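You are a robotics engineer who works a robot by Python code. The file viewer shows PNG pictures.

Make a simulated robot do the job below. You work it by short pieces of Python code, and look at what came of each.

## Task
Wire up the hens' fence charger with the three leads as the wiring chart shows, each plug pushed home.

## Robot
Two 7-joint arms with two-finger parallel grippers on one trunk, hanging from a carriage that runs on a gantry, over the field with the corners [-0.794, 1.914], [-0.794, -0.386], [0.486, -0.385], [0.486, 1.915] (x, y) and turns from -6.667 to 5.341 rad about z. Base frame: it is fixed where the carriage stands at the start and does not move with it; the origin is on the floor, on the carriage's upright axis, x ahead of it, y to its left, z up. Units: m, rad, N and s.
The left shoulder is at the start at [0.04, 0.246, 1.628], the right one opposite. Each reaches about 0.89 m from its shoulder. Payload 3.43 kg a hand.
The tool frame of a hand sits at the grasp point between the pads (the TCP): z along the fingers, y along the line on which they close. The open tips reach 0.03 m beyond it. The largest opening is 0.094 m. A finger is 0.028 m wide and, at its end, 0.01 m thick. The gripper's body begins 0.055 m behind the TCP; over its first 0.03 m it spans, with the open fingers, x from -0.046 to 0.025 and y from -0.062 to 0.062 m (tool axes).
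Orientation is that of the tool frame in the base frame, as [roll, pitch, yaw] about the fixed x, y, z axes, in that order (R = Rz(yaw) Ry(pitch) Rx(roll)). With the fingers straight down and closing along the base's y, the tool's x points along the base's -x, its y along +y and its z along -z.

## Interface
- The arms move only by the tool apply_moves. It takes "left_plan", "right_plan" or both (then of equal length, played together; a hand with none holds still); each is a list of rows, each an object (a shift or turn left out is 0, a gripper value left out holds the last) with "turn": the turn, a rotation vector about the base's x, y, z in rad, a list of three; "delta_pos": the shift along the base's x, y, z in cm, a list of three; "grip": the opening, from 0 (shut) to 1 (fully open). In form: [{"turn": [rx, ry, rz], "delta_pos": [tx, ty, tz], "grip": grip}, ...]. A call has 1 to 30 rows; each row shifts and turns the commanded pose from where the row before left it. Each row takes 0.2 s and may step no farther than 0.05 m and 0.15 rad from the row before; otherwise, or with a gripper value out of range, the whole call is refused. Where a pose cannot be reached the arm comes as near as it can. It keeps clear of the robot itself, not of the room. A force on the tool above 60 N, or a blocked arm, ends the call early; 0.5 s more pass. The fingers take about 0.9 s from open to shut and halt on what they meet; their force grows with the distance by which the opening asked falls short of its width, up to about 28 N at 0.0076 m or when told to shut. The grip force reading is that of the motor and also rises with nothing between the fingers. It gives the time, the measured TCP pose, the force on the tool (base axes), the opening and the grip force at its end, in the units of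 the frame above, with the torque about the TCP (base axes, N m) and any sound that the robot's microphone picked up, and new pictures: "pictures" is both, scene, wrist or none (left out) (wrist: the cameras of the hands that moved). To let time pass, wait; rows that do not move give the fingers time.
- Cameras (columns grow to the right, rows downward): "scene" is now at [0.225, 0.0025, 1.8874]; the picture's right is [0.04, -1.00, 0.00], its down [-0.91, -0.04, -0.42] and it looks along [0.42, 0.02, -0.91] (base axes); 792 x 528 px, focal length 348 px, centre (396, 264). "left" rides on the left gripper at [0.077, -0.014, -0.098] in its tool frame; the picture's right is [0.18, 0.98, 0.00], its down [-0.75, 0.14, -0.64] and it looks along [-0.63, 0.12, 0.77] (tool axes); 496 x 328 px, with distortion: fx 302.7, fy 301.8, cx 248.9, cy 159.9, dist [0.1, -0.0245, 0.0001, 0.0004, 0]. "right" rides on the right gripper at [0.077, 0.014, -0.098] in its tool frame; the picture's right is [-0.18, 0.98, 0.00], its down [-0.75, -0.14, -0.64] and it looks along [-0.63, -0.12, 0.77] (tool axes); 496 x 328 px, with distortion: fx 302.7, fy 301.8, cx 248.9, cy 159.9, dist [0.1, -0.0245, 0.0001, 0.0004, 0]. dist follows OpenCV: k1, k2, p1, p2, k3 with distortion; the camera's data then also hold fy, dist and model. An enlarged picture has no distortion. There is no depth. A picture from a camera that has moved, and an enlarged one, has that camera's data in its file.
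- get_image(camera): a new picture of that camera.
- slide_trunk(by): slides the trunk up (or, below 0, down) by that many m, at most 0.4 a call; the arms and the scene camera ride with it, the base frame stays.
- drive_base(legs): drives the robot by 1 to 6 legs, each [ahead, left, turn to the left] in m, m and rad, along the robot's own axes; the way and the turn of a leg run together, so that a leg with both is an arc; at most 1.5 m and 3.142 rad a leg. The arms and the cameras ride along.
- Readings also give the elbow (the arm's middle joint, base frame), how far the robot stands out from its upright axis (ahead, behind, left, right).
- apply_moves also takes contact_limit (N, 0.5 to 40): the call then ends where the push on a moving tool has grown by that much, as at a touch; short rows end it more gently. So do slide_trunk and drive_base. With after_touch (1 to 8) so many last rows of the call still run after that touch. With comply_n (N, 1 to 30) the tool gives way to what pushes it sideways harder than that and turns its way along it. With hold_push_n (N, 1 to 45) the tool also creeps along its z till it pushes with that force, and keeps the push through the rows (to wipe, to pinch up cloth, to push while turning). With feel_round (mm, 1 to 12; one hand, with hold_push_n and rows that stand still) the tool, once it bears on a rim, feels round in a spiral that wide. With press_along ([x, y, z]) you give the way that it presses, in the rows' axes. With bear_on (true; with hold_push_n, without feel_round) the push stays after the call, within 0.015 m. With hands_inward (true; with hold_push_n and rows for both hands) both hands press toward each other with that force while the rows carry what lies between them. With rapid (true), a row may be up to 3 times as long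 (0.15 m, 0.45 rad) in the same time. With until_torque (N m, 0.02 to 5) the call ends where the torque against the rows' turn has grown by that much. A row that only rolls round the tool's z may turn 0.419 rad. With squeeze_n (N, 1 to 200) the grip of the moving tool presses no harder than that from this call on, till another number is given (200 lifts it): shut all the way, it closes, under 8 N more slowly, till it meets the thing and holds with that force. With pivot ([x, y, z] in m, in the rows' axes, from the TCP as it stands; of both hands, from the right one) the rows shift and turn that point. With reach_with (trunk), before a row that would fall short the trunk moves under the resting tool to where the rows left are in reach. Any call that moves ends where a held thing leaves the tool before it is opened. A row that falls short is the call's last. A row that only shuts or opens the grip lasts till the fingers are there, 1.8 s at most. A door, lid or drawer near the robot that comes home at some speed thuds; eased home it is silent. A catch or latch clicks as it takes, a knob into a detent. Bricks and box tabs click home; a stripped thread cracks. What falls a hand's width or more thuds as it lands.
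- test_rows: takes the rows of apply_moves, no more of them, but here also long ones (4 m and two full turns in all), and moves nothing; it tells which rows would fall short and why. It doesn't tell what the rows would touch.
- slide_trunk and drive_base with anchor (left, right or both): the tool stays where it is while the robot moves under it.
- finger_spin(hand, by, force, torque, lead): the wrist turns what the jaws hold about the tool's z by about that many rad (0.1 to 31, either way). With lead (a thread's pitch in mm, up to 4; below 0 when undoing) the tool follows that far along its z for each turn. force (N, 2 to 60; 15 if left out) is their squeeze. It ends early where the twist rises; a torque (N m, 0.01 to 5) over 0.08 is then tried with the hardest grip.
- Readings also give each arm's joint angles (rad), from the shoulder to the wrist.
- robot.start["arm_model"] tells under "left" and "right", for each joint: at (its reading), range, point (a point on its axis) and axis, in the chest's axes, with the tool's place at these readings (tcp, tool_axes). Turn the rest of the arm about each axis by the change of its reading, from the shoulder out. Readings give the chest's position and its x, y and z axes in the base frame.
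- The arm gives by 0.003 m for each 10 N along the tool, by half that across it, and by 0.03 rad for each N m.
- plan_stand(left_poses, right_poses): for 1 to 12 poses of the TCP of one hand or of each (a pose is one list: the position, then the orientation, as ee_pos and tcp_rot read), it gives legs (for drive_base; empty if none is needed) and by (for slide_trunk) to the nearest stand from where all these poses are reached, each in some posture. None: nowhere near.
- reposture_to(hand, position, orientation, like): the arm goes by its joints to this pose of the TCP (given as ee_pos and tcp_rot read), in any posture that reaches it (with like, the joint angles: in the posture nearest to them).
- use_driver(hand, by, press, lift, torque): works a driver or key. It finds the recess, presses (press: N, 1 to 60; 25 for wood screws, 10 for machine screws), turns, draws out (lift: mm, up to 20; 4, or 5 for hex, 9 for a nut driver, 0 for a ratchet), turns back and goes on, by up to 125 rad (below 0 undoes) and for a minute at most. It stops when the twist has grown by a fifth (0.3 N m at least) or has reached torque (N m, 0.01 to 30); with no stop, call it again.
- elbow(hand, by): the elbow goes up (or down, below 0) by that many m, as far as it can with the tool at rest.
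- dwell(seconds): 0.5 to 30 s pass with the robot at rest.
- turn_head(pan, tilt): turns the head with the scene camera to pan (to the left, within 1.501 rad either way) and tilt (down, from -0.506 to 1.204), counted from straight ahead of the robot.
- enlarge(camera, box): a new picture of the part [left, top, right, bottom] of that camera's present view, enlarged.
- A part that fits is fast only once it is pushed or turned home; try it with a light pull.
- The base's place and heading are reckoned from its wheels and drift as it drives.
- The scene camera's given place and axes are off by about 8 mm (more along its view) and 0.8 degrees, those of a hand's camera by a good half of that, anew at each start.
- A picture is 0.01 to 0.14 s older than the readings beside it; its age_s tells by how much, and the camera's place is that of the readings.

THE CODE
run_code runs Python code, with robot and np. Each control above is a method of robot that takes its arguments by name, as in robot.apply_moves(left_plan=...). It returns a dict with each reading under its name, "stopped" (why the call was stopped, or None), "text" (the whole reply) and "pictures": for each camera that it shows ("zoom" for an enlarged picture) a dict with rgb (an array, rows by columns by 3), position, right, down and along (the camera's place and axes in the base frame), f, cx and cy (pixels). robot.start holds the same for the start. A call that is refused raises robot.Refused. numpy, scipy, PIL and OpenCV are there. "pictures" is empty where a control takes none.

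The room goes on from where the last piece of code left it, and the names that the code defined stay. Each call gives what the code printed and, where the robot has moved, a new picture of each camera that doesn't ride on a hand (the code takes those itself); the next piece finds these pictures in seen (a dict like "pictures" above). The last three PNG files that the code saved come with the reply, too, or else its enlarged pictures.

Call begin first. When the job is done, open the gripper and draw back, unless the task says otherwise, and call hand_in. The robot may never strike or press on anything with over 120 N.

Request:
begin()

```text
The code runs in /workdir/runs/start0.
clock: 0.0
left_ee_pos: [0.2623, 0.1826, 1.1919]
left_tcp_rot: [-3.142, 0.0, -3.141]
left_force: [0.4, 0.0, 0.5]
left_ft_torque: [0.0, 0.0, 0.02]
left_gripper_width: 0.0942
left_grasp_force: 0.1
left_joint angles: [-0.452, 0.117, -0.241, 2.316, -0.01, -1.85, 0.276]
left_elbow: [-0.0804, 0.2796, 1.307]
right_ee_pos: [0.5986, -0.1125, 1.1808]
right_tcp_rot: [-3.141, 0.0, 3.141]
right_force: [-0.2, -0.1, -0.1]
right_ft_torque: [0.01, 0.02, 0.0]
right_gripper_width: 0.0939
right_grasp_force: 0.1
right_joint angles: [0.567, -0.127, -0.195, 1.105, -0.01, -1.684, 0.243]
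right_elbow: [0.2463, -0.1967, 1.3617]
trunk travel left (down, up): [-0.781, 0.0]
robot x, y, heading: [0.003, 0.0003, -0.001]
stands out: [0.645, 0.152, 0.34, 0.31]
chest position: [-0.0009, 0.0001, 1.628]
chest axes: [[1.0, 0.0, 0.0], [0.0, 1.0, 0.0], [0.0, 0.0, 1.0]]
head pan, tilt: [0.038, 1.136]
at 0 s; pictures: scene
```

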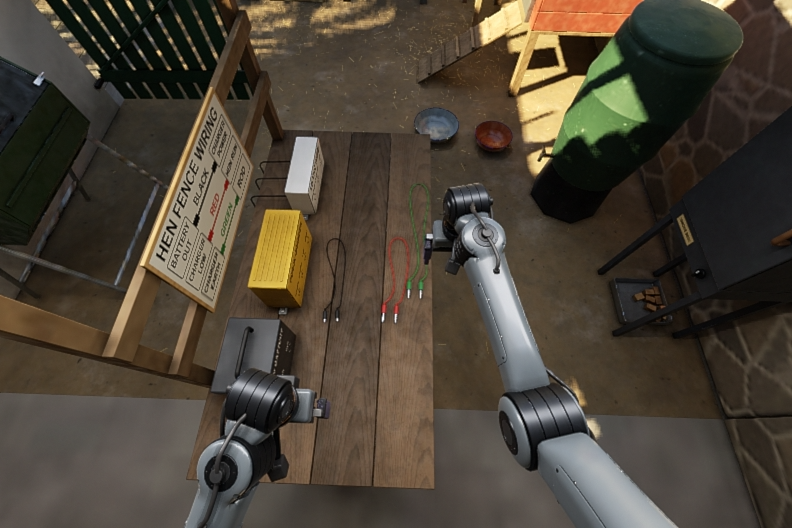

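```python
print(robot.start.keys())
print(robot.start['arm_model'])
from PIL import Image
def sv(p,n):
    Image.fromarray(p['rgb']).save(n)
r=robot.enlarge(camera='scene',box=[130,80,290,320]); sv(r['pictures']['zoom'],'a.png')
r=robot.enlarge(camera='scene',box=[200,120,460,400]); sv(r['pictures']['zoom'],'b.png')
print({k:v for k,v in r['pictures']['zoom'].items() if k!='rgb'})
print({k:v for k,v in robot.start['pictures']['scene'].items() if k!='rgb'})
```

```text
dict_keys(['stopped', 'text', 'clock', 'left_ee_pos', 'left_tcp_rot', 'left_force', 'left_ft_torque', 'left_gripper_width', 'left_grasp_force', 'left_joint angles', 'left_elbow', 'right_ee_pos', 'right_tcp_rot', 'right_force', 'right_ft_torque', 'right_gripper_width', 'right_grasp_force', 'right_joint angles', 'right_elbow', 'trunk travel left (down, up)', 'robot x, y, heading', 'stands out', 'chest position', 'chest axes', 'head pan, tilt', 'pictures', 'arm_model'])
{'left': {'at': [-0.45204, 0.11659, -0.24103, 2.3164, -0.00977, -1.85057, 0.27663], 'range': [[-1.15192, 2.96706], [-0.40143, 2.56563], [-2.56563, 2.56563], [0.03491, 2.51327], [-1.46608, 1.46608], [-2.00713, 2.00713], [-3.00197, 3.00197]], 'point': [[0.04, 0.1732, 0.0], [0.04, 0.2462, 0.0], [-0.0041, 0.258, -0.0908], [-0.0801, 0.2782, -0.3167], [0.1907, 0.2042, -0.2686], [0.263, 0.1837, -0.2471], [0.263, 0.1837, -0.3021]], 'axis': [[0.0, -1.0, 0.0], [0.8995, 0.0, -0.4368], [0.4339, -0.1162, 0.8934], [-0.264, -0.9645, 0.0027], [-0.2656, 0.0754, 0.9611], [-0.2731, -0.962, 0.0], [0.0, 0.0, 1.0]], 'slides': [False, False, False, False, False, False, False], 'tcp': [0.263, 0.1837, -0.4371], 'tool_axes': [[-1.0, 0.0, 0.0], [0.0, 1.0, 0.0], [0.0, 0.0, -1.0]]}, 'right': {'at': [0.56706, -0.12741, -0.19495, 1.10427, -0.01047, -1.68389, 0.24278], 'range':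 [[-1.15192, 2.96706], [-0.40143, 2.56563], [-2.56563, 2.56563], [0.03491, 2.51327], [-1.46608, 1.46608], [-2.00713, 2.00713], [-3.00197, 3.00197]], 'point': [[0.04, -0.1732, 0.0], [0.04, -0.2462, 0.0], [0.0942, -0.2333, -0.085], [0.246, -0.1971, -0.2663], [0.5231, -0.1316, -0.2654], [0.5985, -0.1129, -0.2566], [0.5985, -0.1129, -0.3116]], 'axis': [[0.0, -1.0, 0.0], [-0.8435, 0.0, -0.5371], [0.5328, 0.127, -0.8367], [0.2303, -0.9731, -0.0011], [0.1096, 0.027, -0.9936], [0.2404, -0.9707, 0.0001], [0.0001, -0.0001, -1.0]], 'slides': [False, False, False, False, False, False, False], 'tcp': [0.5985, -0.1129, -0.4466], 'tool_axes': [[-1.0, 0.0, -0.0001], [0.0, 1.0, -0.0001], [0.0001, -0.0001, -1.0]]}}
{'position': array([0.225 , 0.0025, 1.8874]), 'right': array([ 0.0392, -0.9992,  0.    ]), 'down': array([-0.9062, -0.0355, -0.4214]), 'along': array([ 0.4211,  0.0165, -0.9069]), 'f': 656.8, 'cx': 520.5, 'cy': 271.5, 'age_s': 0.021}
{'position': array([0.225 , 0.0025, 1.8874]), 'right': array([ 0.0392, -0.9992,  0.    ]), 'down': array([-0.9062, -0.0355, -0.4214]), 'along': array([ 0.4211,  0.0165, -0.9069]), 'f': 348.3, 'cx': 396.0, 'cy': 264.0, 'age_s': 0.021}
at 0 s; pictures: a.png, b.png
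```

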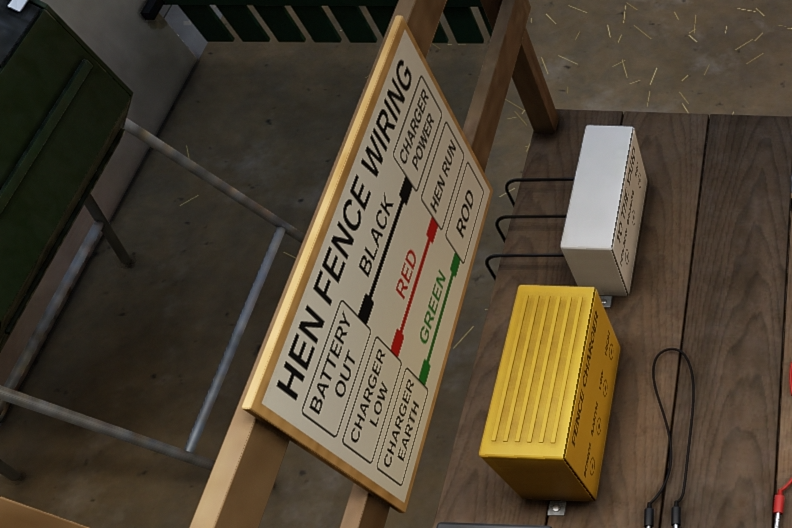

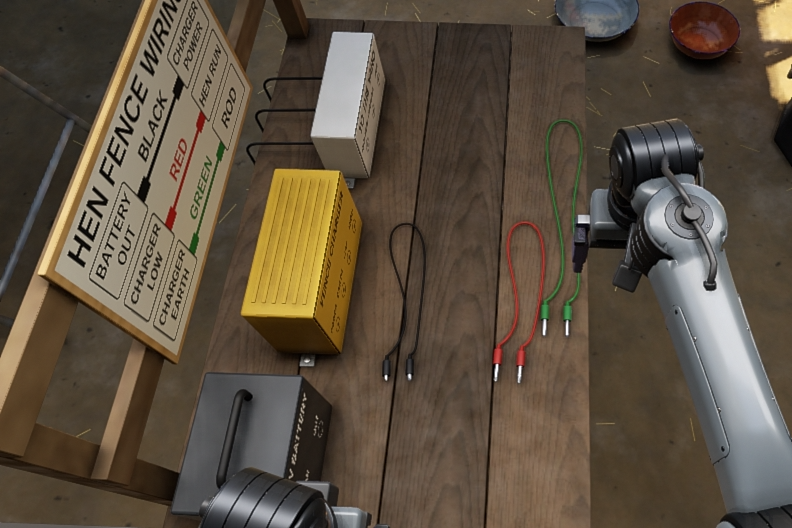

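```python
import cv2, json
from scipy.spatial.transform import Rotation as Rot
L=robot.get_image(camera='left'); R=robot.get_image(camera='right')
print(L['text'])
pl=L['pictures']['left']; pr=R['pictures']['right']
sv(pl,'l.png'); sv(pr,'r.png')
print({k:v for k,v in pl.items() if k!='rgb'})
print({k:v for k,v in pr.items() if k!='rgb'})
r=robot.enlarge(camera='scene',box=[300,170,450,340]); sv(r['pictures']['zoom'],'b.png')
```

```text
taken
{'position': array([0.1873, 0.1687, 1.2869]), 'right': array([-1.833e-01,  9.831e-01,  1.000e-04]), 'down': array([0.7538, 0.1404, 0.6419]), 'along': array([ 0.631 ,  0.1177, -0.7668]), 'f': 302.7, 'cx': 248.9, 'cy': 159.9, 'fy': 301.8, 'dist': array([ 0.1   , -0.0245,  0.0001,  0.0004,  0.    ]), 'model': 'radial', 'age_s': 0.043}
{'position': array([ 0.5204, -0.0983,  1.2778]), 'right': array([1.838e-01, 9.830e-01, 5.000e-04]), 'down': array([ 0.7542, -0.1413,  0.6413]), 'along': array([ 0.6305, -0.1174, -0.7674]), 'f': 302.7, 'cx': 248.9, 'cy': 159.9, 'fy': 301.8, 'dist': array([ 0.1   , -0.0245,  0.0001,  0.0004,  0.    ]), 'model': 'radial', 'age_s': 0.044}
at 0 s; pictures: l.png, r.png, b.png
```

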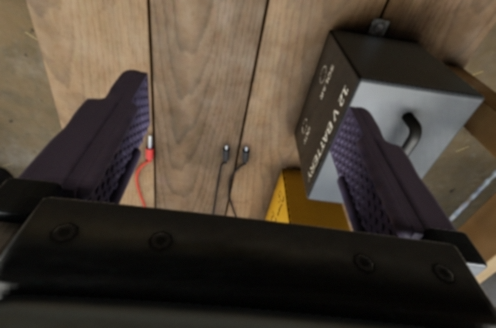

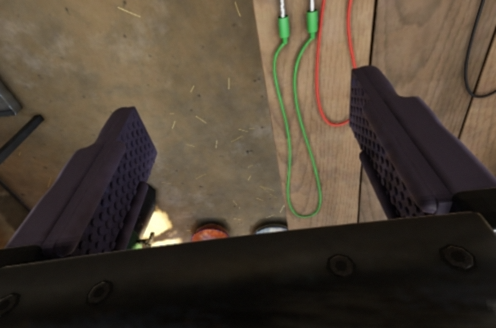

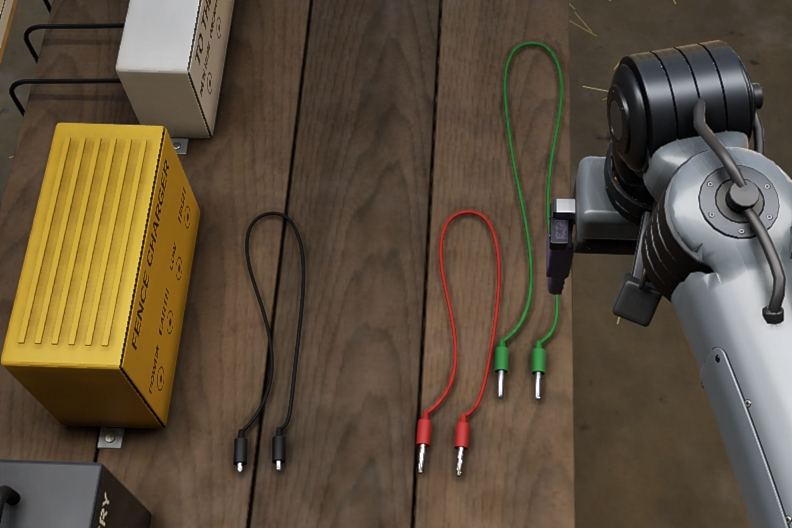

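```python
def ray(p,u,v):
    if 'dist' in p and p.get('dist') is not None:
        K=np.array([[p['f'],0,p['cx']],[0,p.get('fy',p['f']),p['cy']],[0,0,1.]])
        x,y=cv2.undistortPoints(np.array([[[u,v]]],float),K,np.array(p['dist'],float))[0,0]
    else:
        x=(u-p['cx'])/p['f']; y=(v-p['cy'])/p.get('fy',p['f'])
    d=np.array(p['along'])+x*np.array(p['right'])+y*np.array(p['down'])
    return np.array(p['position']),d/np.linalg.norm(d)
def proj(p,P):
    d=np.array(P)-p['position']; z=d@p['along']; x=d@p['right']/z; y=d@p['down']/z
    if 'dist' in p and p.get('dist') is not None:
        k1,k2,p1,p2,k3=p['dist']; r2=x*x+y*y; s=1+k1*r2+k2*r2*r2+k3*r2**3
        x,y=x*s+2*p1*x*y+p2*(r2+2*x*x),y*s+p1*(r2+2*y*y)+2*p2*x*y
    return np.array([p['cx']+p['f']*x,p['cy']+p.get('fy',p['f'])*y])
def tri(*obs):
    A=np.zeros((3,3));b=np.zeros(3);rs=[]
    for p,u,v in obs:
        o,d=ray(p,u,v);M=np.eye(3)-np.outer(d,d);A+=M;b+=M@o;rs.append((o,M))
    P=np.linalg.solve(A,b)
    return P,[round(float(np.linalg.norm(M@(P-o))),4) for o,M in rs]
def onz(p,u,v,z):
    o,d=ray(p,u,v);return o+d*(z-o[2])/d[2]
np.set_printoptions(precision=4,suppress=True)
pz=r['pictures']['zoom']; S0=robot.start['pictures']['scene']
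print(tri((pz,240,450),(pl,246,153)))
print(tri((pz,279,448),(pl,226,153)))
print(tri((pz,501,358),(pr,312,22)))
print(tri((pz,539,360),(pr,284,27)))
print(tri((pz,535,42),(pr,305,216)))
print('yellow top corner',tri((pz,121,367),(pl,283,170)))
print('yellow bottom corner',tri((pz,166,427),(pl,283,170)))
```

```text
(array([0.5209, 0.2279, 0.8645]), [0.0024, 0.0024])
(array([0.5235, 0.1909, 0.8687]), [0.0008, 0.0008])
(array([ 0.6909, -0.0233,  0.7182]), [0.0056, 0.0056])
(array([ 0.701 , -0.0693,  0.6862]), [0.0043, 0.0043])
(array([ 1.0355, -0.0636,  0.8571]), [0.0112, 0.0112])
yellow top corner (array([0.6259, 0.3568, 0.7859]), [0.0302, 0.0302])
yellow bottom corner (array([0.5382, 0.2999, 0.876 ]), [0.0026, 0.0026])
at 0 s; pictures: none, as the robot has not moved
```

```python
for n,(u,v) in dict(butt=(565,200),stove1=(600,272),stove2=(614,335)).items(): print(n,onz(S0,u,v,0))
for n,(u,v) in dict(t1=(431,133),t2=(434,488),t3=(187,479),t4=(282,130)).items(): print(n,onz(S0,u,v,0.86))
r=robot.turn_head(pan=-1.3,tilt=0.8); sv(r['pictures']['scene'],'a.png')
r=robot.turn_head(pan=1.0,tilt=0.8); sv(r['pictures']['scene'],'b.png')
r=robot.turn_head(pan=0,tilt=1.1)
print(r['text'])
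```

```text
butt [ 1.6054 -1.0483  0.    ]
stove1 [ 1.0965 -1.1703  0.    ]
stove2 [ 0.721  -1.1688  0.    ]
t1 [ 1.2764 -0.0944  0.86  ]
t2 [ 0.0877 -0.0981  0.86  ]
t3 [0.0826 0.5256 0.86  ]
t4 [1.2691 0.4952 0.86  ]
clock: 6.1
left_ee_pos: [0.2622, 0.1826, 1.1919]
left_tcp_rot: [-3.142, 0.0, -3.141]
left_force: [0.3, -0.8, 0.2]
left_ft_torque: [0.0, 0.02, 0.01]
left_gripper_width: 0.0942
left_grasp_force: 0.1
left_joint angles: [-0.452, 0.117, -0.241, 2.316, -0.01, -1.85, 0.276]
left_elbow: [-0.0804, 0.2796, 1.307]
right_ee_pos: [0.5986, -0.1125, 1.1808]
right_tcp_rot: [-3.141, 0.0, 3.141]
right_force: [-0.4, -0.4, -0.3]
right_ft_torque: [-0.01, -0.04, 0.03]
right_gripper_width: 0.0939
right_grasp_force: 0.1
right_joint angles: [0.567, -0.127, -0.195, 1.105, -0.01, -1.684, 0.243]
right_elbow: [0.2463, -0.1967, 1.3617]
trunk travel left (down, up): [-0.781, 0.0]
robot x, y, heading: [0.003, 0.0003, -0.001]
stands out: [0.645, 0.152, 0.34, 0.31]
chest position: [-0.0009, 0.0001, 1.628]
chest axes: [[1.0, 0.0, 0.0], [0.0, 1.0, 0.0], [0.0, 0.0, 1.0]]
head pan, tilt: [-0.002, 1.1]
at 6 s; pictures: scene, a.png, b.png
```

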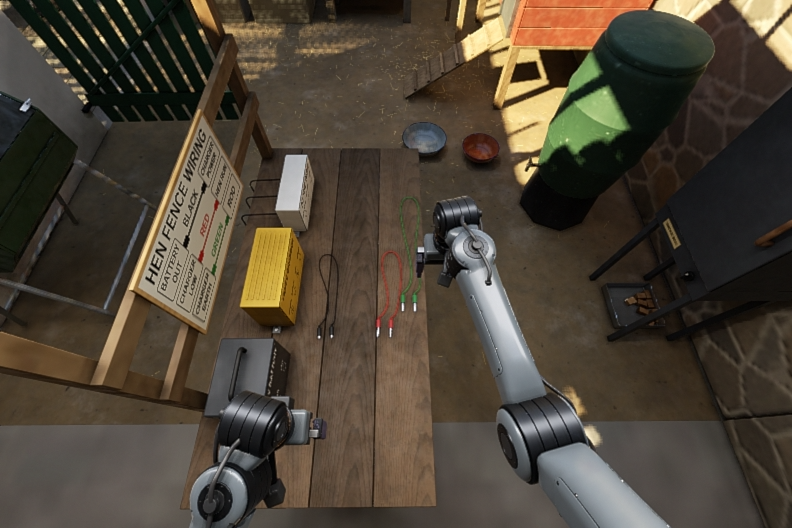

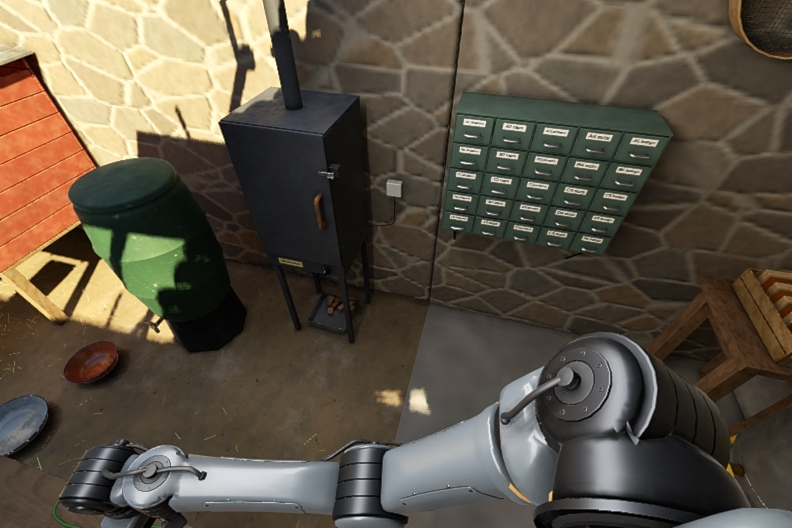

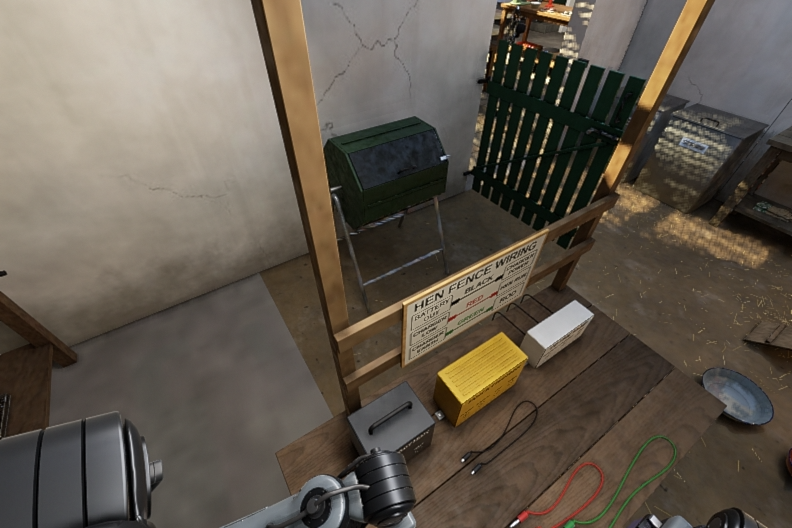

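```python
def st(r,keys=None):
    for k in ['stopped','clock','left_ee_pos','left_tcp_rot','left_force','left_gripper_width','right_ee_pos','right_tcp_rot','right_force','right_gripper_width','robot x, y, heading','chest position']:
        if k in r: print(k,r[k])
r=robot.apply_moves(right_plan=[{'delta_pos':[-3.5,-1.5,0.1]}]*8)
st(r)
r=robot.drive_base(legs=[[0.46,-0.36,0],[0,0,1.5708]])
print(r['text'])
```

```text
stopped None
clock 11.2
left_ee_pos [0.2624, 0.1828, 1.192]
left_tcp_rot [-3.142, 0.0, -3.141]
left_force [-0.4, -0.3, -0.4]
left_gripper_width 0.0942
right_ee_pos [0.3186, -0.2356, 1.1923]
right_tcp_rot [-3.139, 0.007, 3.141]
right_force [-0.5, 0.7, -0.2]
right_gripper_width 0.0939
robot x, y, heading [0.003, 0.0003, -0.001]
chest position [-0.0, -0.0004, 1.627]
clock: 15.2
left_ee_pos: [0.3082, 0.1472, 1.1912]
left_tcp_rot: [-3.142, 0.0, -3.141]
left_force: [0.5, -0.9, 0.1]
left_ft_torque: [0.0, -0.01, -0.03]
left_gripper_width: 0.0942
left_grasp_force: 0.1
left_joint angles: [-0.45, 0.117, -0.241, 2.32, -0.01, -1.855, 0.276]
left_elbow: [-0.0323, 0.2454, 1.307]
right_ee_pos: [0.3636, -0.2715, 1.1919]
right_tcp_rot: [-3.14, 0.001, 3.139]
right_force: [0.8, 0.8, 0.3]
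right_ft_torque: [-0.03, 0.03, -0.01]
right_gripper_width: 0.0939
right_grasp_force: 0.0
right_joint angles: [1.227, 0.932, -1.777, 2.15, -1.267, -0.436, 2.745]
right_elbow: [0.2944, -0.5338, 1.5458]
trunk travel left (down, up): [-0.78, 0.001]
robot x, y, heading: [0.046, -0.0326, 0.004]
stands out: [0.413, 0.152, 0.34, 0.572]
chest position: [0.0454, -0.0352, 1.6265]
chest axes: [[1.0, -0.0001, 0.0], [0.0001, 1.0, 0.0], [0.0, 0.0, 1.0]]
head pan, tilt: [-0.002, 1.1]
stops so far: 1
stopped in leg 1: the robot was blocked (the scanner: something stands in the base's way); the commanded pose is now the measured one
at 15 s; pictures: scene
```

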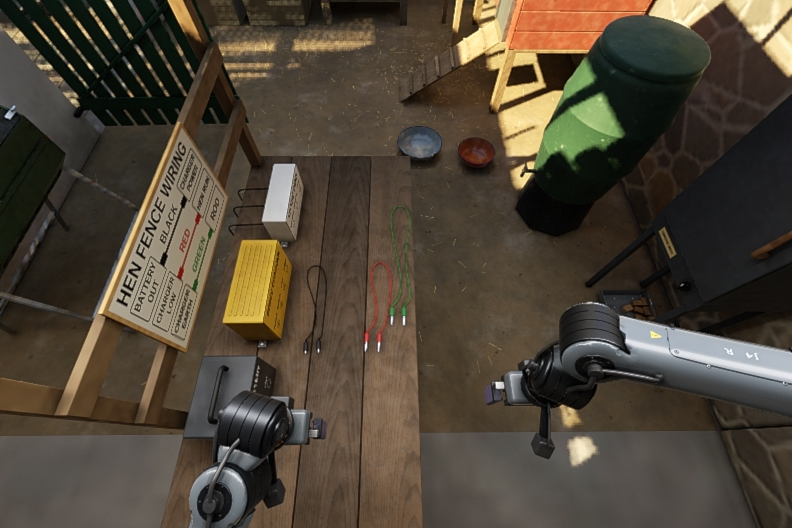

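```python
r=robot.drive_base(legs=[[-0.04,-0.345,0]])
print(r['text'])
```

```text
clock: 17.6
left_ee_pos: [0.2677, -0.2028, 1.1916]
left_tcp_rot: [-3.141, 0.0, 3.138]
left_force: [-0.1, -0.5, -1.2]
left_ft_torque: [-0.01, 0.0, 0.0]
left_gripper_width: 0.0942
left_grasp_force: 0.0
left_joint angles: [-0.45, 0.117, -0.241, 2.32, -0.01, -1.855, 0.276]
left_elbow: [-0.0714, -0.1078, 1.3127]
right_ee_pos: [0.3241, -0.6217, 1.1926]
right_tcp_rot: [-3.141, 0.003, 3.134]
right_force: [-0.3, 0.2, 0.5]
right_ft_torque: [0.02, -0.03, 0.05]
right_gripper_width: 0.0939
right_grasp_force: 0.0
right_joint angles: [1.227, 0.932, -1.777, 2.15, -1.265, -0.436, 2.745]
right_elbow: [0.2552, -0.8878, 1.5427]
trunk travel left (down, up): [-0.78, 0.001]
robot x, y, heading: [0.0043, -0.384, -0.007]
stands out: [0.413, 0.152, 0.34, 0.572]
chest position: [0.0045, -0.3843, 1.6257]
chest axes: [[1.0, -0.0057, 0.0], [0.0057, 1.0, -0.0001], [0.0, 0.0001, 1.0]]
head pan, tilt: [-0.002, 1.1]
stops so far: 1
at 18 s; pictures: scene
```

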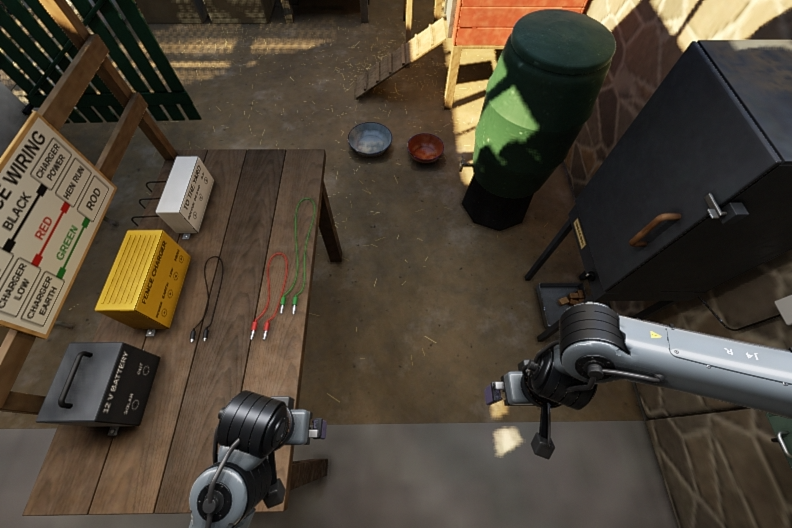

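```python
Sa=r['pictures']['scene']
r=robot.drive_base(legs=[[0,0,1.578],[0,-0.47,0]])
print(r['text'])
```

```text
clock: 24.7
left_ee_pos: [-0.149, -0.1271, 1.1911]
left_tcp_rot: [3.141, 0.001, -1.534]
left_force: [0.6, 0.1, -0.1]
left_ft_torque: [-0.03, -0.03, 0.03]
left_gripper_width: 0.0942
left_grasp_force: 0.0
left_joint angles: [-0.452, 0.117, -0.241, 2.32, -0.01, -1.855, 0.276]
left_elbow: [-0.2309, -0.4729, 1.3098]
right_ee_pos: [0.2685, -0.0557, 1.1924]
right_tcp_rot: [-3.14, 0.002, -1.536]
right_force: [0.5, 0.1, -0.3]
right_ft_torque: [0.01, -0.02, -0.02]
right_gripper_width: 0.0939
right_grasp_force: 0.0
right_joint angles: [1.227, 0.932, -1.777, 2.15, -1.267, -0.436, 2.745]
right_elbow: [0.5338, -0.1139, 1.543]
trunk travel left (down, up): [-0.78, 0.001]
robot x, y, heading: [0.045, -0.3839, 1.604]
stands out: [0.413, 0.152, 0.34, 0.572]
chest position: [0.0454, -0.384, 1.6255]
chest axes: [[-0.0365, 0.9993, 0.0], [-0.9993, -0.0365, 0.0], [0.0, 0.0, 1.0]]
head pan, tilt: [-0.002, 1.1]
stops so far: 2
stopped in leg 2: the robot was blocked (the scanner: something stands in the base's way); the commanded pose is now the measured one
at 25 s; pictures: scene
```

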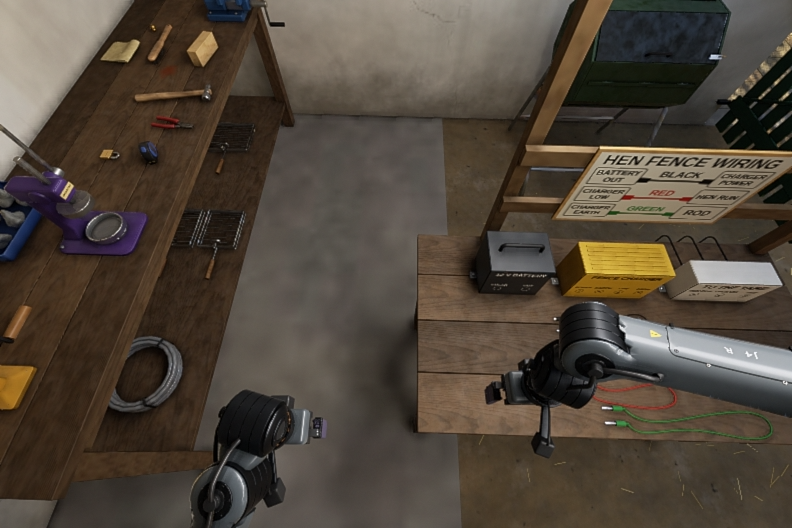

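```python
Sb=r['pictures']['scene']
r=robot.turn_head(pan=-1.3,tilt=-0.45); sv(r['pictures']['scene'],'a.png'); Su1=r['pictures']['scene']
r=robot.turn_head(pan=-0.3,tilt=-0.45); sv(r['pictures']['scene'],'b.png'); Su2=r['pictures']['scene']
r=robot.turn_head(pan=-0.8,tilt=0.95)
print({k:v for k,v in Su1.items() if k!='rgb'})
```

```text
{'position': array([ 0.1142, -0.1989,  2.0328]), 'right': array([ 0.3037, -0.9528,  0.    ]), 'down': array([ 0.4147,  0.1322, -0.9003]), 'along': array([0.8578, 0.2734, 0.4353]), 'f': 348.3, 'cx': 396.0, 'cy': 264.0, 'age_s': 0.031}
at 30 s; pictures: scene, a.png, b.png
```

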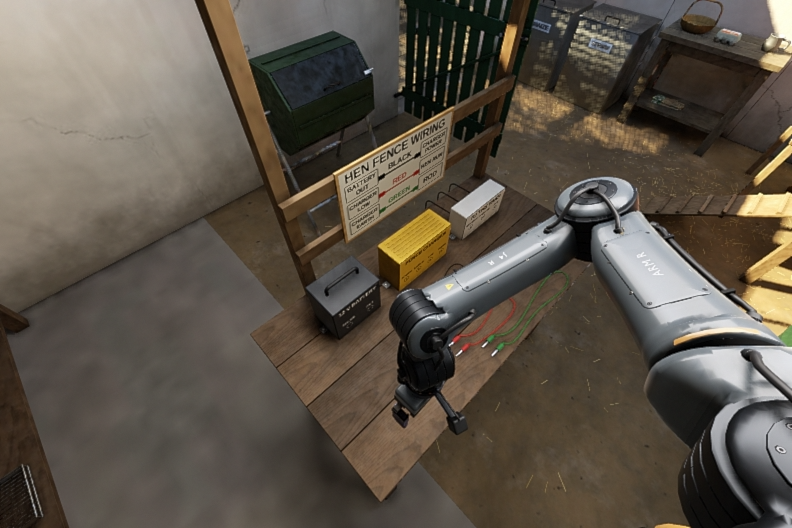

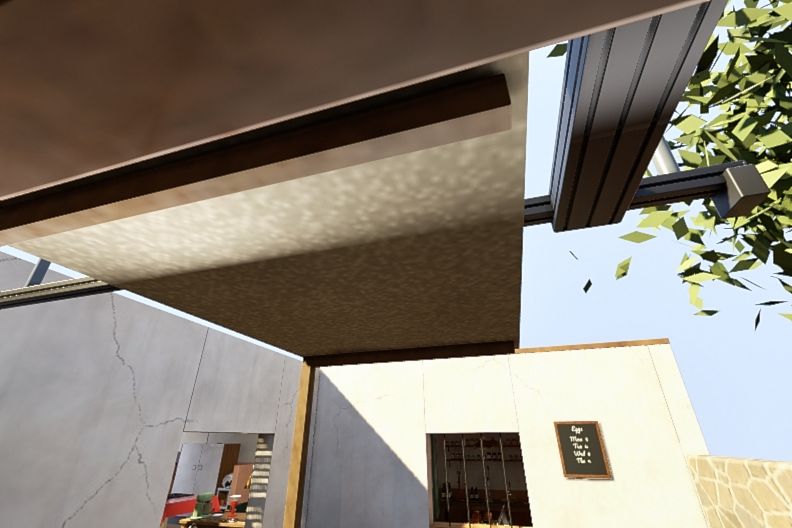

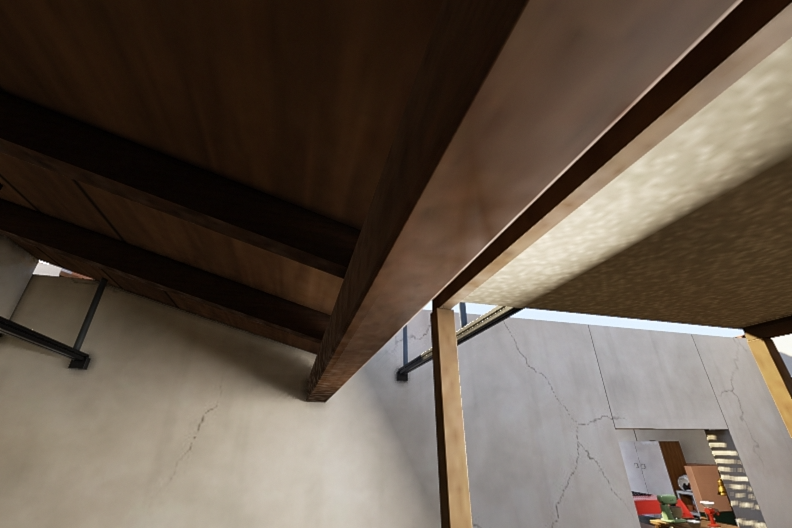

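```python
Sc=r['pictures']['scene']
def zoom(cam,box,n):
    z=robot.enlarge(camera=cam,box=[float(b) for b in box])['pictures']['zoom']; sv(z,n); return z
z1=zoom('scene',[295,250,415,340],'a.png')
z2=zoom('scene',[365,200,485,290],'b.png')
z3=zoom('scene',[420,165,540,245],'c.png')
```

```text
at 30 s; pictures: a.png, b.png, c.png
```

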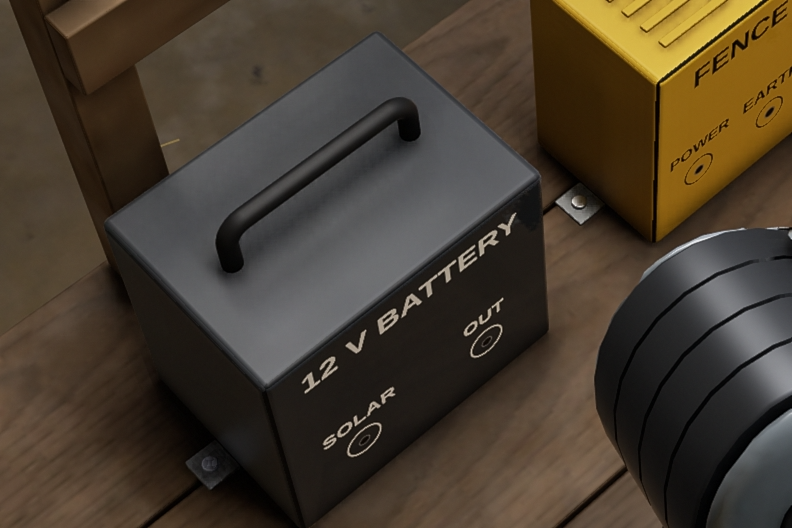

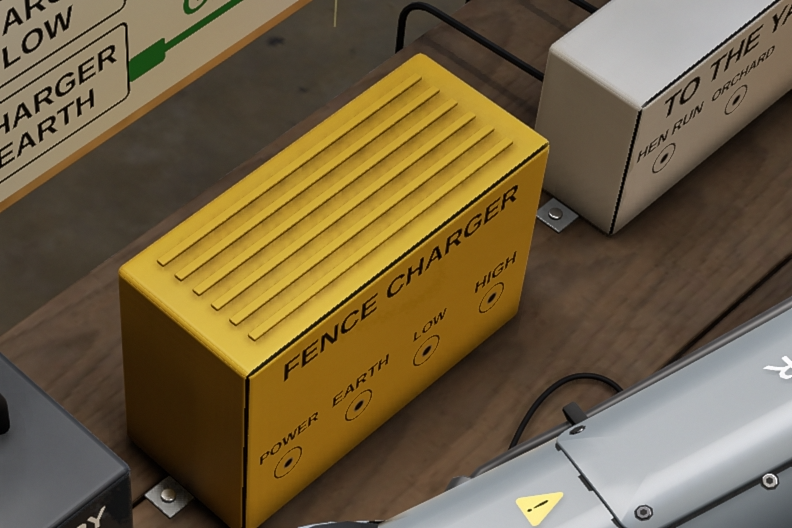

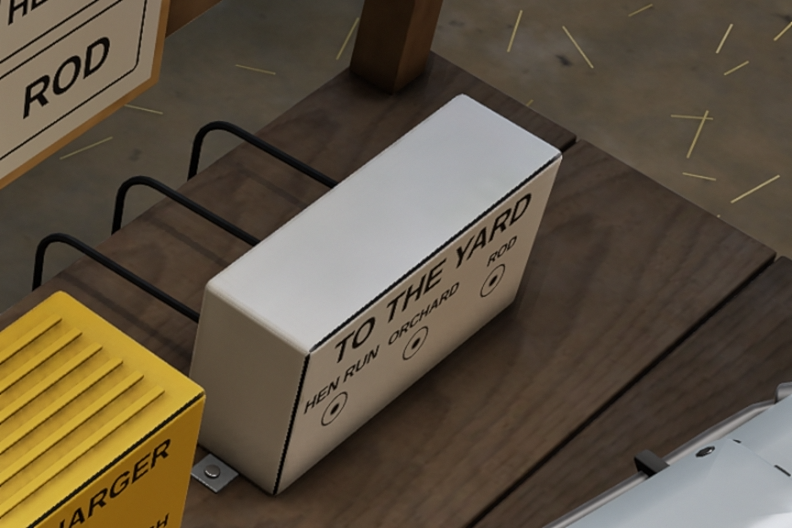

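```python
ZT=0.865
def onplane(p,u,v,P0,n):
    o,d=ray(p,u,v);return o+d*((np.array(P0)-o)@n)/(d@n)
def face(z,a,b):
    A=onz(z,*a,ZT);B=onz(z,*b,ZT);t=(B-A)/np.linalg.norm(B-A);n=np.array([t[1],-t[0],0]);print('face',A,B,n);return A,n
A,n=face(z1,(306,526),(548,328))
for k,uv in dict(SOLAR=(364,440),OUT=(486,341),top=(268,388)).items(): print(k,onplane(z1,*uv,A,n))
A,n=face(z2,(250,527),(517,316))
for k,uv in dict(POWER=(288,462),EARTH=(358,405),LOW=(426,350),HIGH=(491,297),top=(248,377)).items(): print(k,onplane(z2,*uv,A,n))
A,n=face(z3,(275,493),(514,301))
for k,uv in dict(HEN=(334,409),ORCH=(415,343),ROD=(492,280),top=(310,352)).items(): print(k,onplane(z3,*uv,A,n))
for k,uv in dict(red1=(459,341),red2=(464,350),g1=(489,341),g2=(500,348)).items(): print(k,onz(Sc,*uv,ZT+0.007))
print(tri((S0,409,285),(Sa,283,299),(Sb,619,408)))
print(tri((S0,421,285),(Sa,295,298),(Sb,622,424)))
```

```text
face [0.2738 0.2823 0.865 ] [0.4496 0.282  0.865 ] [-0.0018 -1.      0.    ]
SOLAR [0.3195 0.2822 0.9049]
OUT [0.4057 0.2821 0.9052]
top [0.2769 0.2823 1.0218]
face [0.5405 0.283  0.865 ] [0.7729 0.2786 0.865 ] [-0.0187 -0.9998  0.    ]
POWER [0.5702 0.2824 0.9044]
EARTH [0.6273 0.2814 0.907 ]
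LOW [0.6848 0.2803 0.9092]
HIGH [0.7415 0.2792 0.9119]
top [0.537  0.283  1.0205]
face [0.8691 0.2817 0.865 ] [1.0964 0.2795 0.865 ] [-0.0099 -1.      0.    ]
HEN [0.9115 0.2813 0.9058]
ORCH [0.9849 0.2806 0.9077]
ROD [1.0575 0.2799 0.9099]
top [0.8705 0.2817 0.9832]
red1 [0.5407 0.0176 0.872 ]
red2 [ 0.5292 -0.0123  0.872 ]
g1 [ 0.6088 -0.0473  0.872 ]
g2 [ 0.6149 -0.085   0.872 ]
(array([ 0.6346, -0.0364,  0.8634]), [0.0146, 0.0028, 0.0173])
(array([ 0.6371, -0.0745,  0.8598]), [0.0144, 0.0045, 0.0181])
at 30 s; pictures: none, as the robot has not moved
```

```python
from scipy.optimize import least_squares
AM=robot.start['arm_model']
def fk(hand,q,pts=False):
    m=AM[hand];Rm=np.eye(3);t=np.zeros(3);P=[]
    for i in range(7):
        a=np.array(m['axis'][i]);a=a/np.linalg.norm(a);p=np.array(m['point'][i])
        P.append(Rm@p+t)
        Ri=Rot.from_rotvec(a*(q[i]-m['at'][i])).as_matrix()
        t=t+Rm@(p-Ri@p);Rm=Rm@Ri
    pos=Rm@np.array(m['tcp'])+t;Rt=Rm@np.array(m['tool_axes']).T
    return (pos,Rt,np.array(P)) if pts else (pos,Rt)
def rpy2R(r): return Rot.from_euler('xyz',r).as_matrix()
def R2rpy(R): return [float(x) for x in Rot.from_matrix(R).as_euler('xyz')]
def Rz(a): return Rot.from_rotvec([0,0,a]).as_matrix()
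def toolR(az,th,ph=0.):
    a=np.array([np.cos(az),np.sin(az),0]);dn=np.array([0,0,-1.])
    z=a*np.sin(th)+dn*np.cos(th);x=-a*np.cos(th)+dn*np.sin(th);y=np.cross(z,x)
    return Rot.from_rotvec(a*ph).as_matrix()@np.array([x,y,z]).T
def ik(hand,pos,Rt,chest,h,q0,w=0.002,margin=0.03):
    C=Rz(h);p=C.T@(np.array(pos)-chest);Rr=C.T@Rt
    rg=np.array(AM[hand]['range']);lo=rg[:,0]+margin;hi=rg[:,1]-margin
    q0=np.clip(q0,lo+1e-3,hi-1e-3)
    def f(q):
        a,b=fk(hand,q);return np.r_[a-p,0.3*Rot.from_matrix(b@Rr.T).as_rotvec(),w*(q-q0)]
    s=least_squares(f,q0,bounds=(lo,hi));e=f(s.x)
    return s.x,np.linalg.norm(e[:3]),np.linalg.norm(e[3:6])/0.3
a,b=fk('right',r['right_joint angles']);C=np.array(r['chest axes']).T
print(C@a+r['chest position'],r['right_ee_pos'],R2rpy(C@b),r['right_tcp_rot'])
d=np.radians
print(toolR(d(90),d(30),d(-45)))
for ph in (0,-30,-45,-60):
    Rt=toolR(d(90),d(28),d(ph)); pos=np.array([1.058,0.265,0.907])-0.025*Rt[:,2]
    print(ph,robot.plan_stand(right_poses=[[*map(float,pos),*R2rpy(Rt)]])['text'])
```

```text
[ 0.2699 -0.056   1.1918] [0.2685, -0.0557, 1.1924] [-3.138803878731129, 0.0031534487612239204, -1.5356927379696392] [-3.14, 0.004, -1.536]
[[ 0.3536 -0.7071  0.6124]
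 [-0.866   0.      0.5   ]
 [-0.3536 -0.7071 -0.6124]]
0 legs: [[0.1693, -0.4453, 0.0]]
by: -0.2
-30 legs: [[0.2524, -0.4484, 0.0]]
by: -0.1
-45 legs: [[0.1693, -0.4453, 0.0]]
by: -0.2
-60 legs: [[0.1693, -0.4453, 0.0]]
by: -0.2
at 30 s; pictures: scene
```

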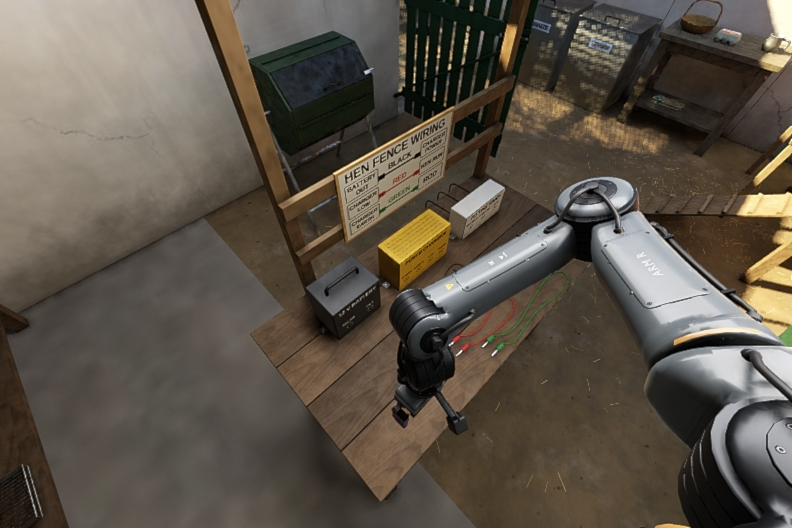

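```python
r=robot.apply_moves(left_plan=[{'delta_pos':[0,2.5,2.5]}]*4,right_plan=[{'delta_pos':[0,1.5,2.5]}]*4)
st(r)
r=robot.slide_trunk(by=-0.2); st(r)
r=robot.drive_base(legs=[[0,-0.06,0]])
print(r['text'])
```

```text
stopped None
clock 31.0
left_ee_pos [-0.1488, -0.1263, 1.1919]
left_tcp_rot [3.141, 0.001, -1.534]
left_force [-0.4, -0.5, -0.2]
left_gripper_width 0.0942
right_ee_pos [0.2686, -0.0397, 1.2177]
right_tcp_rot [-3.14, 0.002, -1.537]
right_force [-0.5, -0.1, -0.2]
right_gripper_width 0.0939
robot x, y, heading [0.045, -0.3839, 1.604]
chest position [0.0428, -0.3823, 1.6243]
stopped None
clock 34.0
left_ee_pos [-0.149, -0.1259, 0.9918]
left_tcp_rot [3.141, 0.001, -1.534]
left_force [-0.7, 0.0, -0.2]
left_gripper_width 0.0942
right_ee_pos [0.2696, -0.0398, 1.0173]
right_tcp_rot [-3.14, 0.002, -1.537]
right_force [0.1, 0.2, 0.4]
right_gripper_width 0.0939
robot x, y, heading [0.045, -0.3839, 1.604]
chest position [0.0438, -0.3836, 1.4268]
clock: 35.6
left_ee_pos: [-0.149, -0.1259, 0.9918]
left_tcp_rot: [3.141, 0.001, -1.534]
left_force: [0.5, -0.3, 0.1]
left_ft_torque: [-0.03, -0.02, -0.01]
left_gripper_width: 0.0942
left_grasp_force: 0.1
left_joint angles: [-0.447, 0.115, -0.241, 2.32, -0.007, -1.859, 0.274]
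left_elbow: [-0.2309, -0.4715, 1.1094]
right_ee_pos: [0.2696, -0.0398, 1.0173]
right_tcp_rot: [-3.14, 0.002, -1.536]
right_force: [-0.1, 0.8, 0.6]
right_ft_torque: [-0.03, 0.0, 0.02]
right_gripper_width: 0.0939
right_grasp_force: 0.0
right_joint angles: [1.307, 0.93, -1.778, 2.159, -1.302, -0.365, 2.768]
right_elbow: [0.5331, -0.1063, 1.3613]
trunk travel left (down, up): [-0.58, 0.201]
robot x, y, heading: [0.045, -0.3839, 1.604]
stands out: [0.422, 0.151, 0.34, 0.571]
chest position: [0.0438, -0.3836, 1.4268]
chest axes: [[-0.0365, 0.9993, 0.0], [-0.9993, -0.0365, 0.0], [0.0, 0.0, 1.0]]
head pan, tilt: [-0.798, 0.948]
stops so far: 3
stopped in leg 1: the robot was blocked (the scanner: something stands in the base's way); the commanded pose is now the measured one
at 36 s; pictures: scene
```

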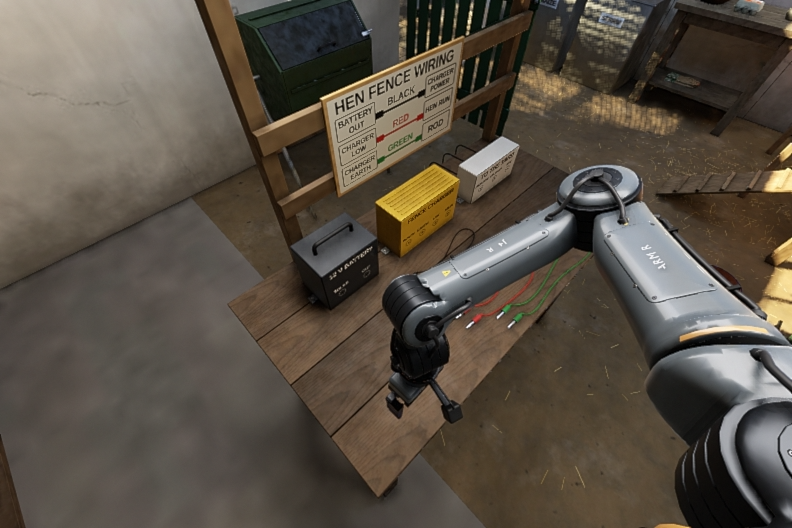

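```python
print(robot.test_rows(left_plan=[{'delta_pos':[0,2.5,2.5]}]*4)['text'])
print(robot.test_rows(right_plan=[{'delta_pos':[0,1.5,2.5]}]*4)['text'])
sh=np.array([0.04,-0.246,0])
for cz in (1.1,1.2,1.3):
  for y0 in (-0.1,0.0,0.1):
    out=[]
    for ph in (-30,-40,-50,-60):
        Rt=toolR(d(90),d(25),d(ph)); pos=np.array([1.058,0.265,0.907])-0.025*Rt[:,2]
        wr=pos-0.19*Rt[:,2]; s=np.array([0.04,y0,cz])+Rz(d(81))@sh
        out.append(round(float(np.linalg.norm(wr-s)),3))
    print(cz,y0,out)
for q4 in (0.035,0.1,0.2,0.4,0.6):
    a,b,P=fk('right',[0,0,0,q4,0,0,0],True);print(q4,np.linalg.norm(P[5]-P[1]),a)
```

```text
left hand would fall short: row 1, 2, 3, 4 (row 1: the arm would meet the robot's body; short by 0.034 m and 0.0 rad; another posture of the arm reaches the last pose; with reach_with the robot looks for a place from which the rows are in reach)
every row is in reach
1.1 -0.1 [0.725, 0.7, 0.68, 0.666]
1.1 0.0 [0.694, 0.668, 0.647, 0.632]
1.1 0.1 [0.676, 0.649, 0.627, 0.612]
1.2 -0.1 [0.735, 0.714, 0.698, 0.688]
1.2 0.0 [0.704, 0.682, 0.665, 0.654]
1.2 0.1 [0.687, 0.663, 0.646, 0.635]
1.3 -0.1 [0.759, 0.74, 0.728, 0.722]
1.3 0.0 [0.729, 0.71, 0.697, 0.691]
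1.3 0.1 [0.712, 0.692, 0.679, 0.673]
0.035 0.7009816701471615 [ 0.0593 -0.2462 -0.8908]
0.1 0.7022479142710842 [ 0.0952 -0.2462 -0.8904]
0.2 0.7027489610221289 [ 0.1502 -0.2462 -0.8852]
0.4 0.6984899937496877 [ 0.2572 -0.2462 -0.8587]
0.6 0.6872591729132869 [ 0.3567 -0.2462 -0.8114]
at 36 s; pictures: scene
```

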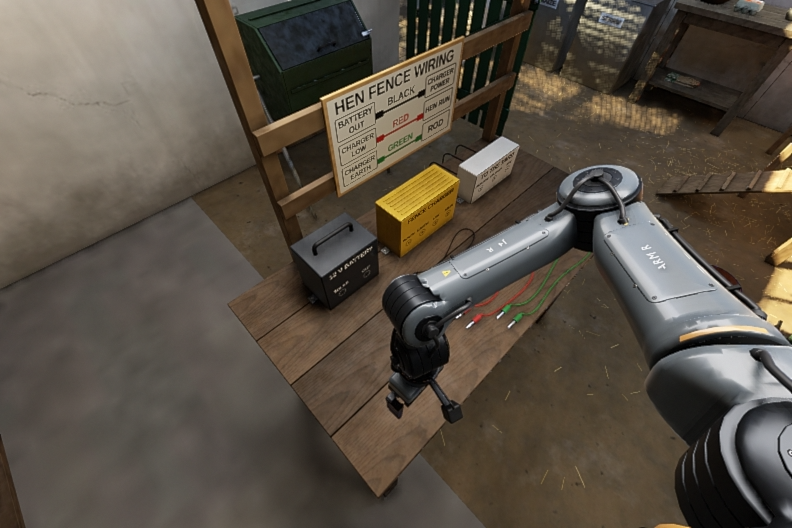

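```python
cur=r
def upd(r):
    global cur
    cur=r; return r
def chest(): 
    C=np.array(cur['chest axes']).T; return np.array(cur['chest position']),np.arctan2(C[1,0],C[0,0])
c,h=chest()
best=[]
for az in (110,125,140,155):
  for el in (0,-15):
    z=Rz(h)@np.array([np.cos(d(az))*np.cos(d(el)),np.sin(d(az))*np.cos(d(el)),np.sin(d(el))])
    x=Rz(h)@np.array([np.sin(d(az)),-np.cos(d(az)),0]); Rt=np.array([x,np.cross(z,x),z]).T
    pos=c+Rz(h)@np.array([0.42,-0.1,-0.2])
    q,e1,e2=ik('right',pos,Rt,c,h,cur['right_joint angles'])
    print(az,el,q,round(e1,4),round(e2,4),c+Rz(h)@fk('right',q,True)[2][3])
    best.append((pos,Rt,q))
```

```text
110 0 [ 1.4867  0.4906 -2.5356  1.4045 -1.4361  1.9771  2.972 ] 0.1715 0.8967 [ 0.4212 -0.0256  1.3754]
110 -15 [ 1.4791  0.486  -2.5356  1.2771 -1.4361  1.9771  2.972 ] 0.1706 1.0053 [ 0.4198 -0.0254  1.373 ]
125 0 [ 1.5278  0.3746 -2.5356  1.3872 -1.4361  1.9771  2.972 ] 0.1423 0.9068 [ 0.3841 -0.0105  1.3873]
125 -15 [ 1.5223  0.3749 -2.5356  1.2558 -1.4361  1.9771  2.972 ] 0.1353 0.9981 [ 0.3842 -0.0108  1.3855]
140 0 [ 1.594   0.26   -2.5356  1.4029 -1.4361  1.9771  2.972 ] 0.1162 0.9365 [0.3462 0.0002 1.4088]
140 -15 [ 1.5903  0.2673 -2.5356  1.2702 -1.4361  1.9771  2.972 ] 0.0981 1.0103 [ 0.3486 -0.0003  1.4076]
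155 0 [ 1.7057  0.1296 -2.5356  1.4666 -1.4361  1.9771  2.972 ] 0.1045 0.9655 [0.3022 0.0047 1.4468]
155 -15 [ 1.7002  0.1781 -2.5356  1.3088 -1.4361  1.8529  2.972 ] 0.0796 1.0095 [0.3186 0.0038 1.4447]
at 36 s; pictures: none, as the robot has not moved
```

```python
_M={}
for hd in ('left','right'):
    m=AM[hd];ax=np.array(m['axis']);ax/=np.linalg.norm(ax,axis=1)[:,None]
    Ks=np.array([[[0,-a[2],a[1]],[a[2],0,-a[0]],[-a[1],a[0],0]] for a in ax])
    _M[hd]=(ax,np.array(m['point']),np.array(m['at']),Ks,np.array([k@k for k in Ks]),np.array(m['tcp']),np.array(m['tool_axes']).T,np.array(m['range']))
def fkj(hd,q):
    ax,pt,at,Ks,K2,tcp,TA,rg=_M[hd];Rm=np.eye(3);t=np.zeros(3);P=np.zeros((7,3));A=np.zeros((7,3))
    for i in range(7):
        P[i]=Rm@pt[i]+t;A[i]=Rm@ax[i];dq=q[i]-at[i]
        Ri=np.eye(3)+np.sin(dq)*Ks[i]+(1-np.cos(dq))*K2[i]
        t=t+Rm@(pt[i]-Ri@pt[i]);Rm=Rm@Ri
    pos=Rm@tcp+t
    return pos,Rm@TA,np.vstack([np.cross(A,pos-P).T,A.T]),P
def rv(R): return cv2.Rodrigues(R)[0].ravel()
def ikl(hd,p,Rr,q0,it=60,margin=0.03,center=0.0):
    rg=_M[hd][7];lo=rg[:,0]+margin;hi=rg[:,1]-margin;q=np.clip(np.array(q0,float),lo,hi);mid=(lo+hi)/2;hw=(hi-lo)/2
    for k in range(it):
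        a,b,J,P=fkj(hd,q);e=np.r_[p-a,0.3*rv(Rr@b.T)];J[3:]*=0.3
        if np.linalg.norm(e)<2e-4 and (center==0 or k>it-15):break
        free=np.ones(7,bool)
        for _ in range(3):
            Jf=J*free;Ji=Jf.T@np.linalg.inv(Jf@Jf.T+1e-4*np.eye(6));dq=Ji@e
            if center and k<it-15: dq+=(np.eye(7)-Ji@Jf)@(-center*((q-mid)/hw)**5*free)
            bad=((q<=lo+1e-6)&(dq<0))|((q>=hi-1e-6)&(dq>0))
            if not (bad&free).any():break
            free&=~bad
        dq*=min(1,0.4/max(1e-9,abs(dq).max()));q=np.clip(q+dq,lo,hi)
    a,b,J,P=fkj(hd,q)
    return q,np.linalg.norm(np.r_[p-a,0.3*rv(Rr@b.T)]),P
def iks(hd,pos,Rt,c=None,h=None,n=25,show=True,seed=0):
    if c is None: c,h=chest()
    C=Rz(h);p=C.T@(np.array(pos)-c);Rr=C.T@Rt;rg=_M[hd][7];rs=np.random.RandomState(seed);sol=[]
    for i in range(n):
        q,e,P=ikl(hd,p,Rr,rs.uniform(rg[:,0]*0.7,rg[:,1]*0.7),center=0.5)
        if e<1e-3 and all(abs(q-s[0]).max()>0.5 for s in sol):
            sol.append((q,c+C@P[3],float(np.minimum(q-rg[:,0],rg[:,1]-q).min())))
    sol.sort(key=lambda s:-s[2])
    if show:
        for s in sol[:5]: print('  q',np.round(s[0],2),'elbow',np.round(s[1],2),'margin',round(s[2],2))
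    return sol
import time;t0=time.time()
for i in (1,3,5):
    print(i); iks('right',best[i][0],best[i][1])
print(time.time()-t0)
print('ROD')
for ph in (-40,-50):
    Rt=toolR(d(90),d(25),d(ph)); pos=np.array([1.058,0.265,0.907])-0.025*Rt[:,2]
    print(ph);iks('right',pos,Rt,np.array([0.04,0.05,1.22]),d(81))
```

```text
1
  q [ 1.14  0.96 -1.29  1.82 -0.8   0.88 -0.82] elbow [ 0.54 -0.12  1.34] margin 0.66
  q [-1.12  2.5   0.35  1.82  0.74  0.89 -0.09] elbow [ 0.47 -0.06  1.52] margin 0.03
3
  q [ 1.43  0.81 -1.63  1.63 -0.91  1.15 -1.04] elbow [ 0.5  -0.07  1.39] margin 0.56
5
  q [ 1.71  0.57 -2.06  1.48 -0.87  1.46 -1.26] elbow [ 0.44 -0.03  1.45] margin 0.51
1.9918243885040283
ROD
-40
  q [ 0.63  1.5  -1.07  0.68 -0.41  0.2   0.69] elbow [0.63 0.04 1.19] margin 0.65
  q [ 0.4   0.95  1.05  0.63 -0.55 -0.81 -1.02] elbow [0.59 0.09 1.07] margin 0.59
  q [ 0.22  1.42 -0.37  0.62 -0.57  0.1   0.41] elbow [0.63 0.04 1.17] margin 0.59
  q [ 0.26  1.17  0.55  0.51 -0.74 -0.41 -0.41] elbow [0.61 0.06 1.11] margin 0.48
  q [ 1.55  1.07  2.31  0.54  0.71 -0.1   2.54] elbow [0.62 0.14 1.2 ] margin 0.26
-50
  q [ 0.5   1.58 -1.18  0.89 -0.12  0.02  0.85] elbow [0.63 0.02 1.2 ] margin 0.85
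  q [ 0.37  0.78  1.17  0.85 -0.41 -0.76 -1.25] elbow [0.56 0.1  1.02] margin 0.81
  q [-0.27  1.23  0.43  0.83 -0.48 -0.19  0.05] elbow [0.61 0.   1.12] margin 0.8
  q [ 0.02  1.01  0.78  0.8  -0.57 -0.45 -0.51] elbow [0.59 0.03 1.06] margin 0.77
  q [ 1.62  0.95  2.26  0.81  0.55 -0.33  2.41] elbow [0.6  0.18 1.21] margin 0.3
at 36 s; pictures: none, as the robot has not moved
```

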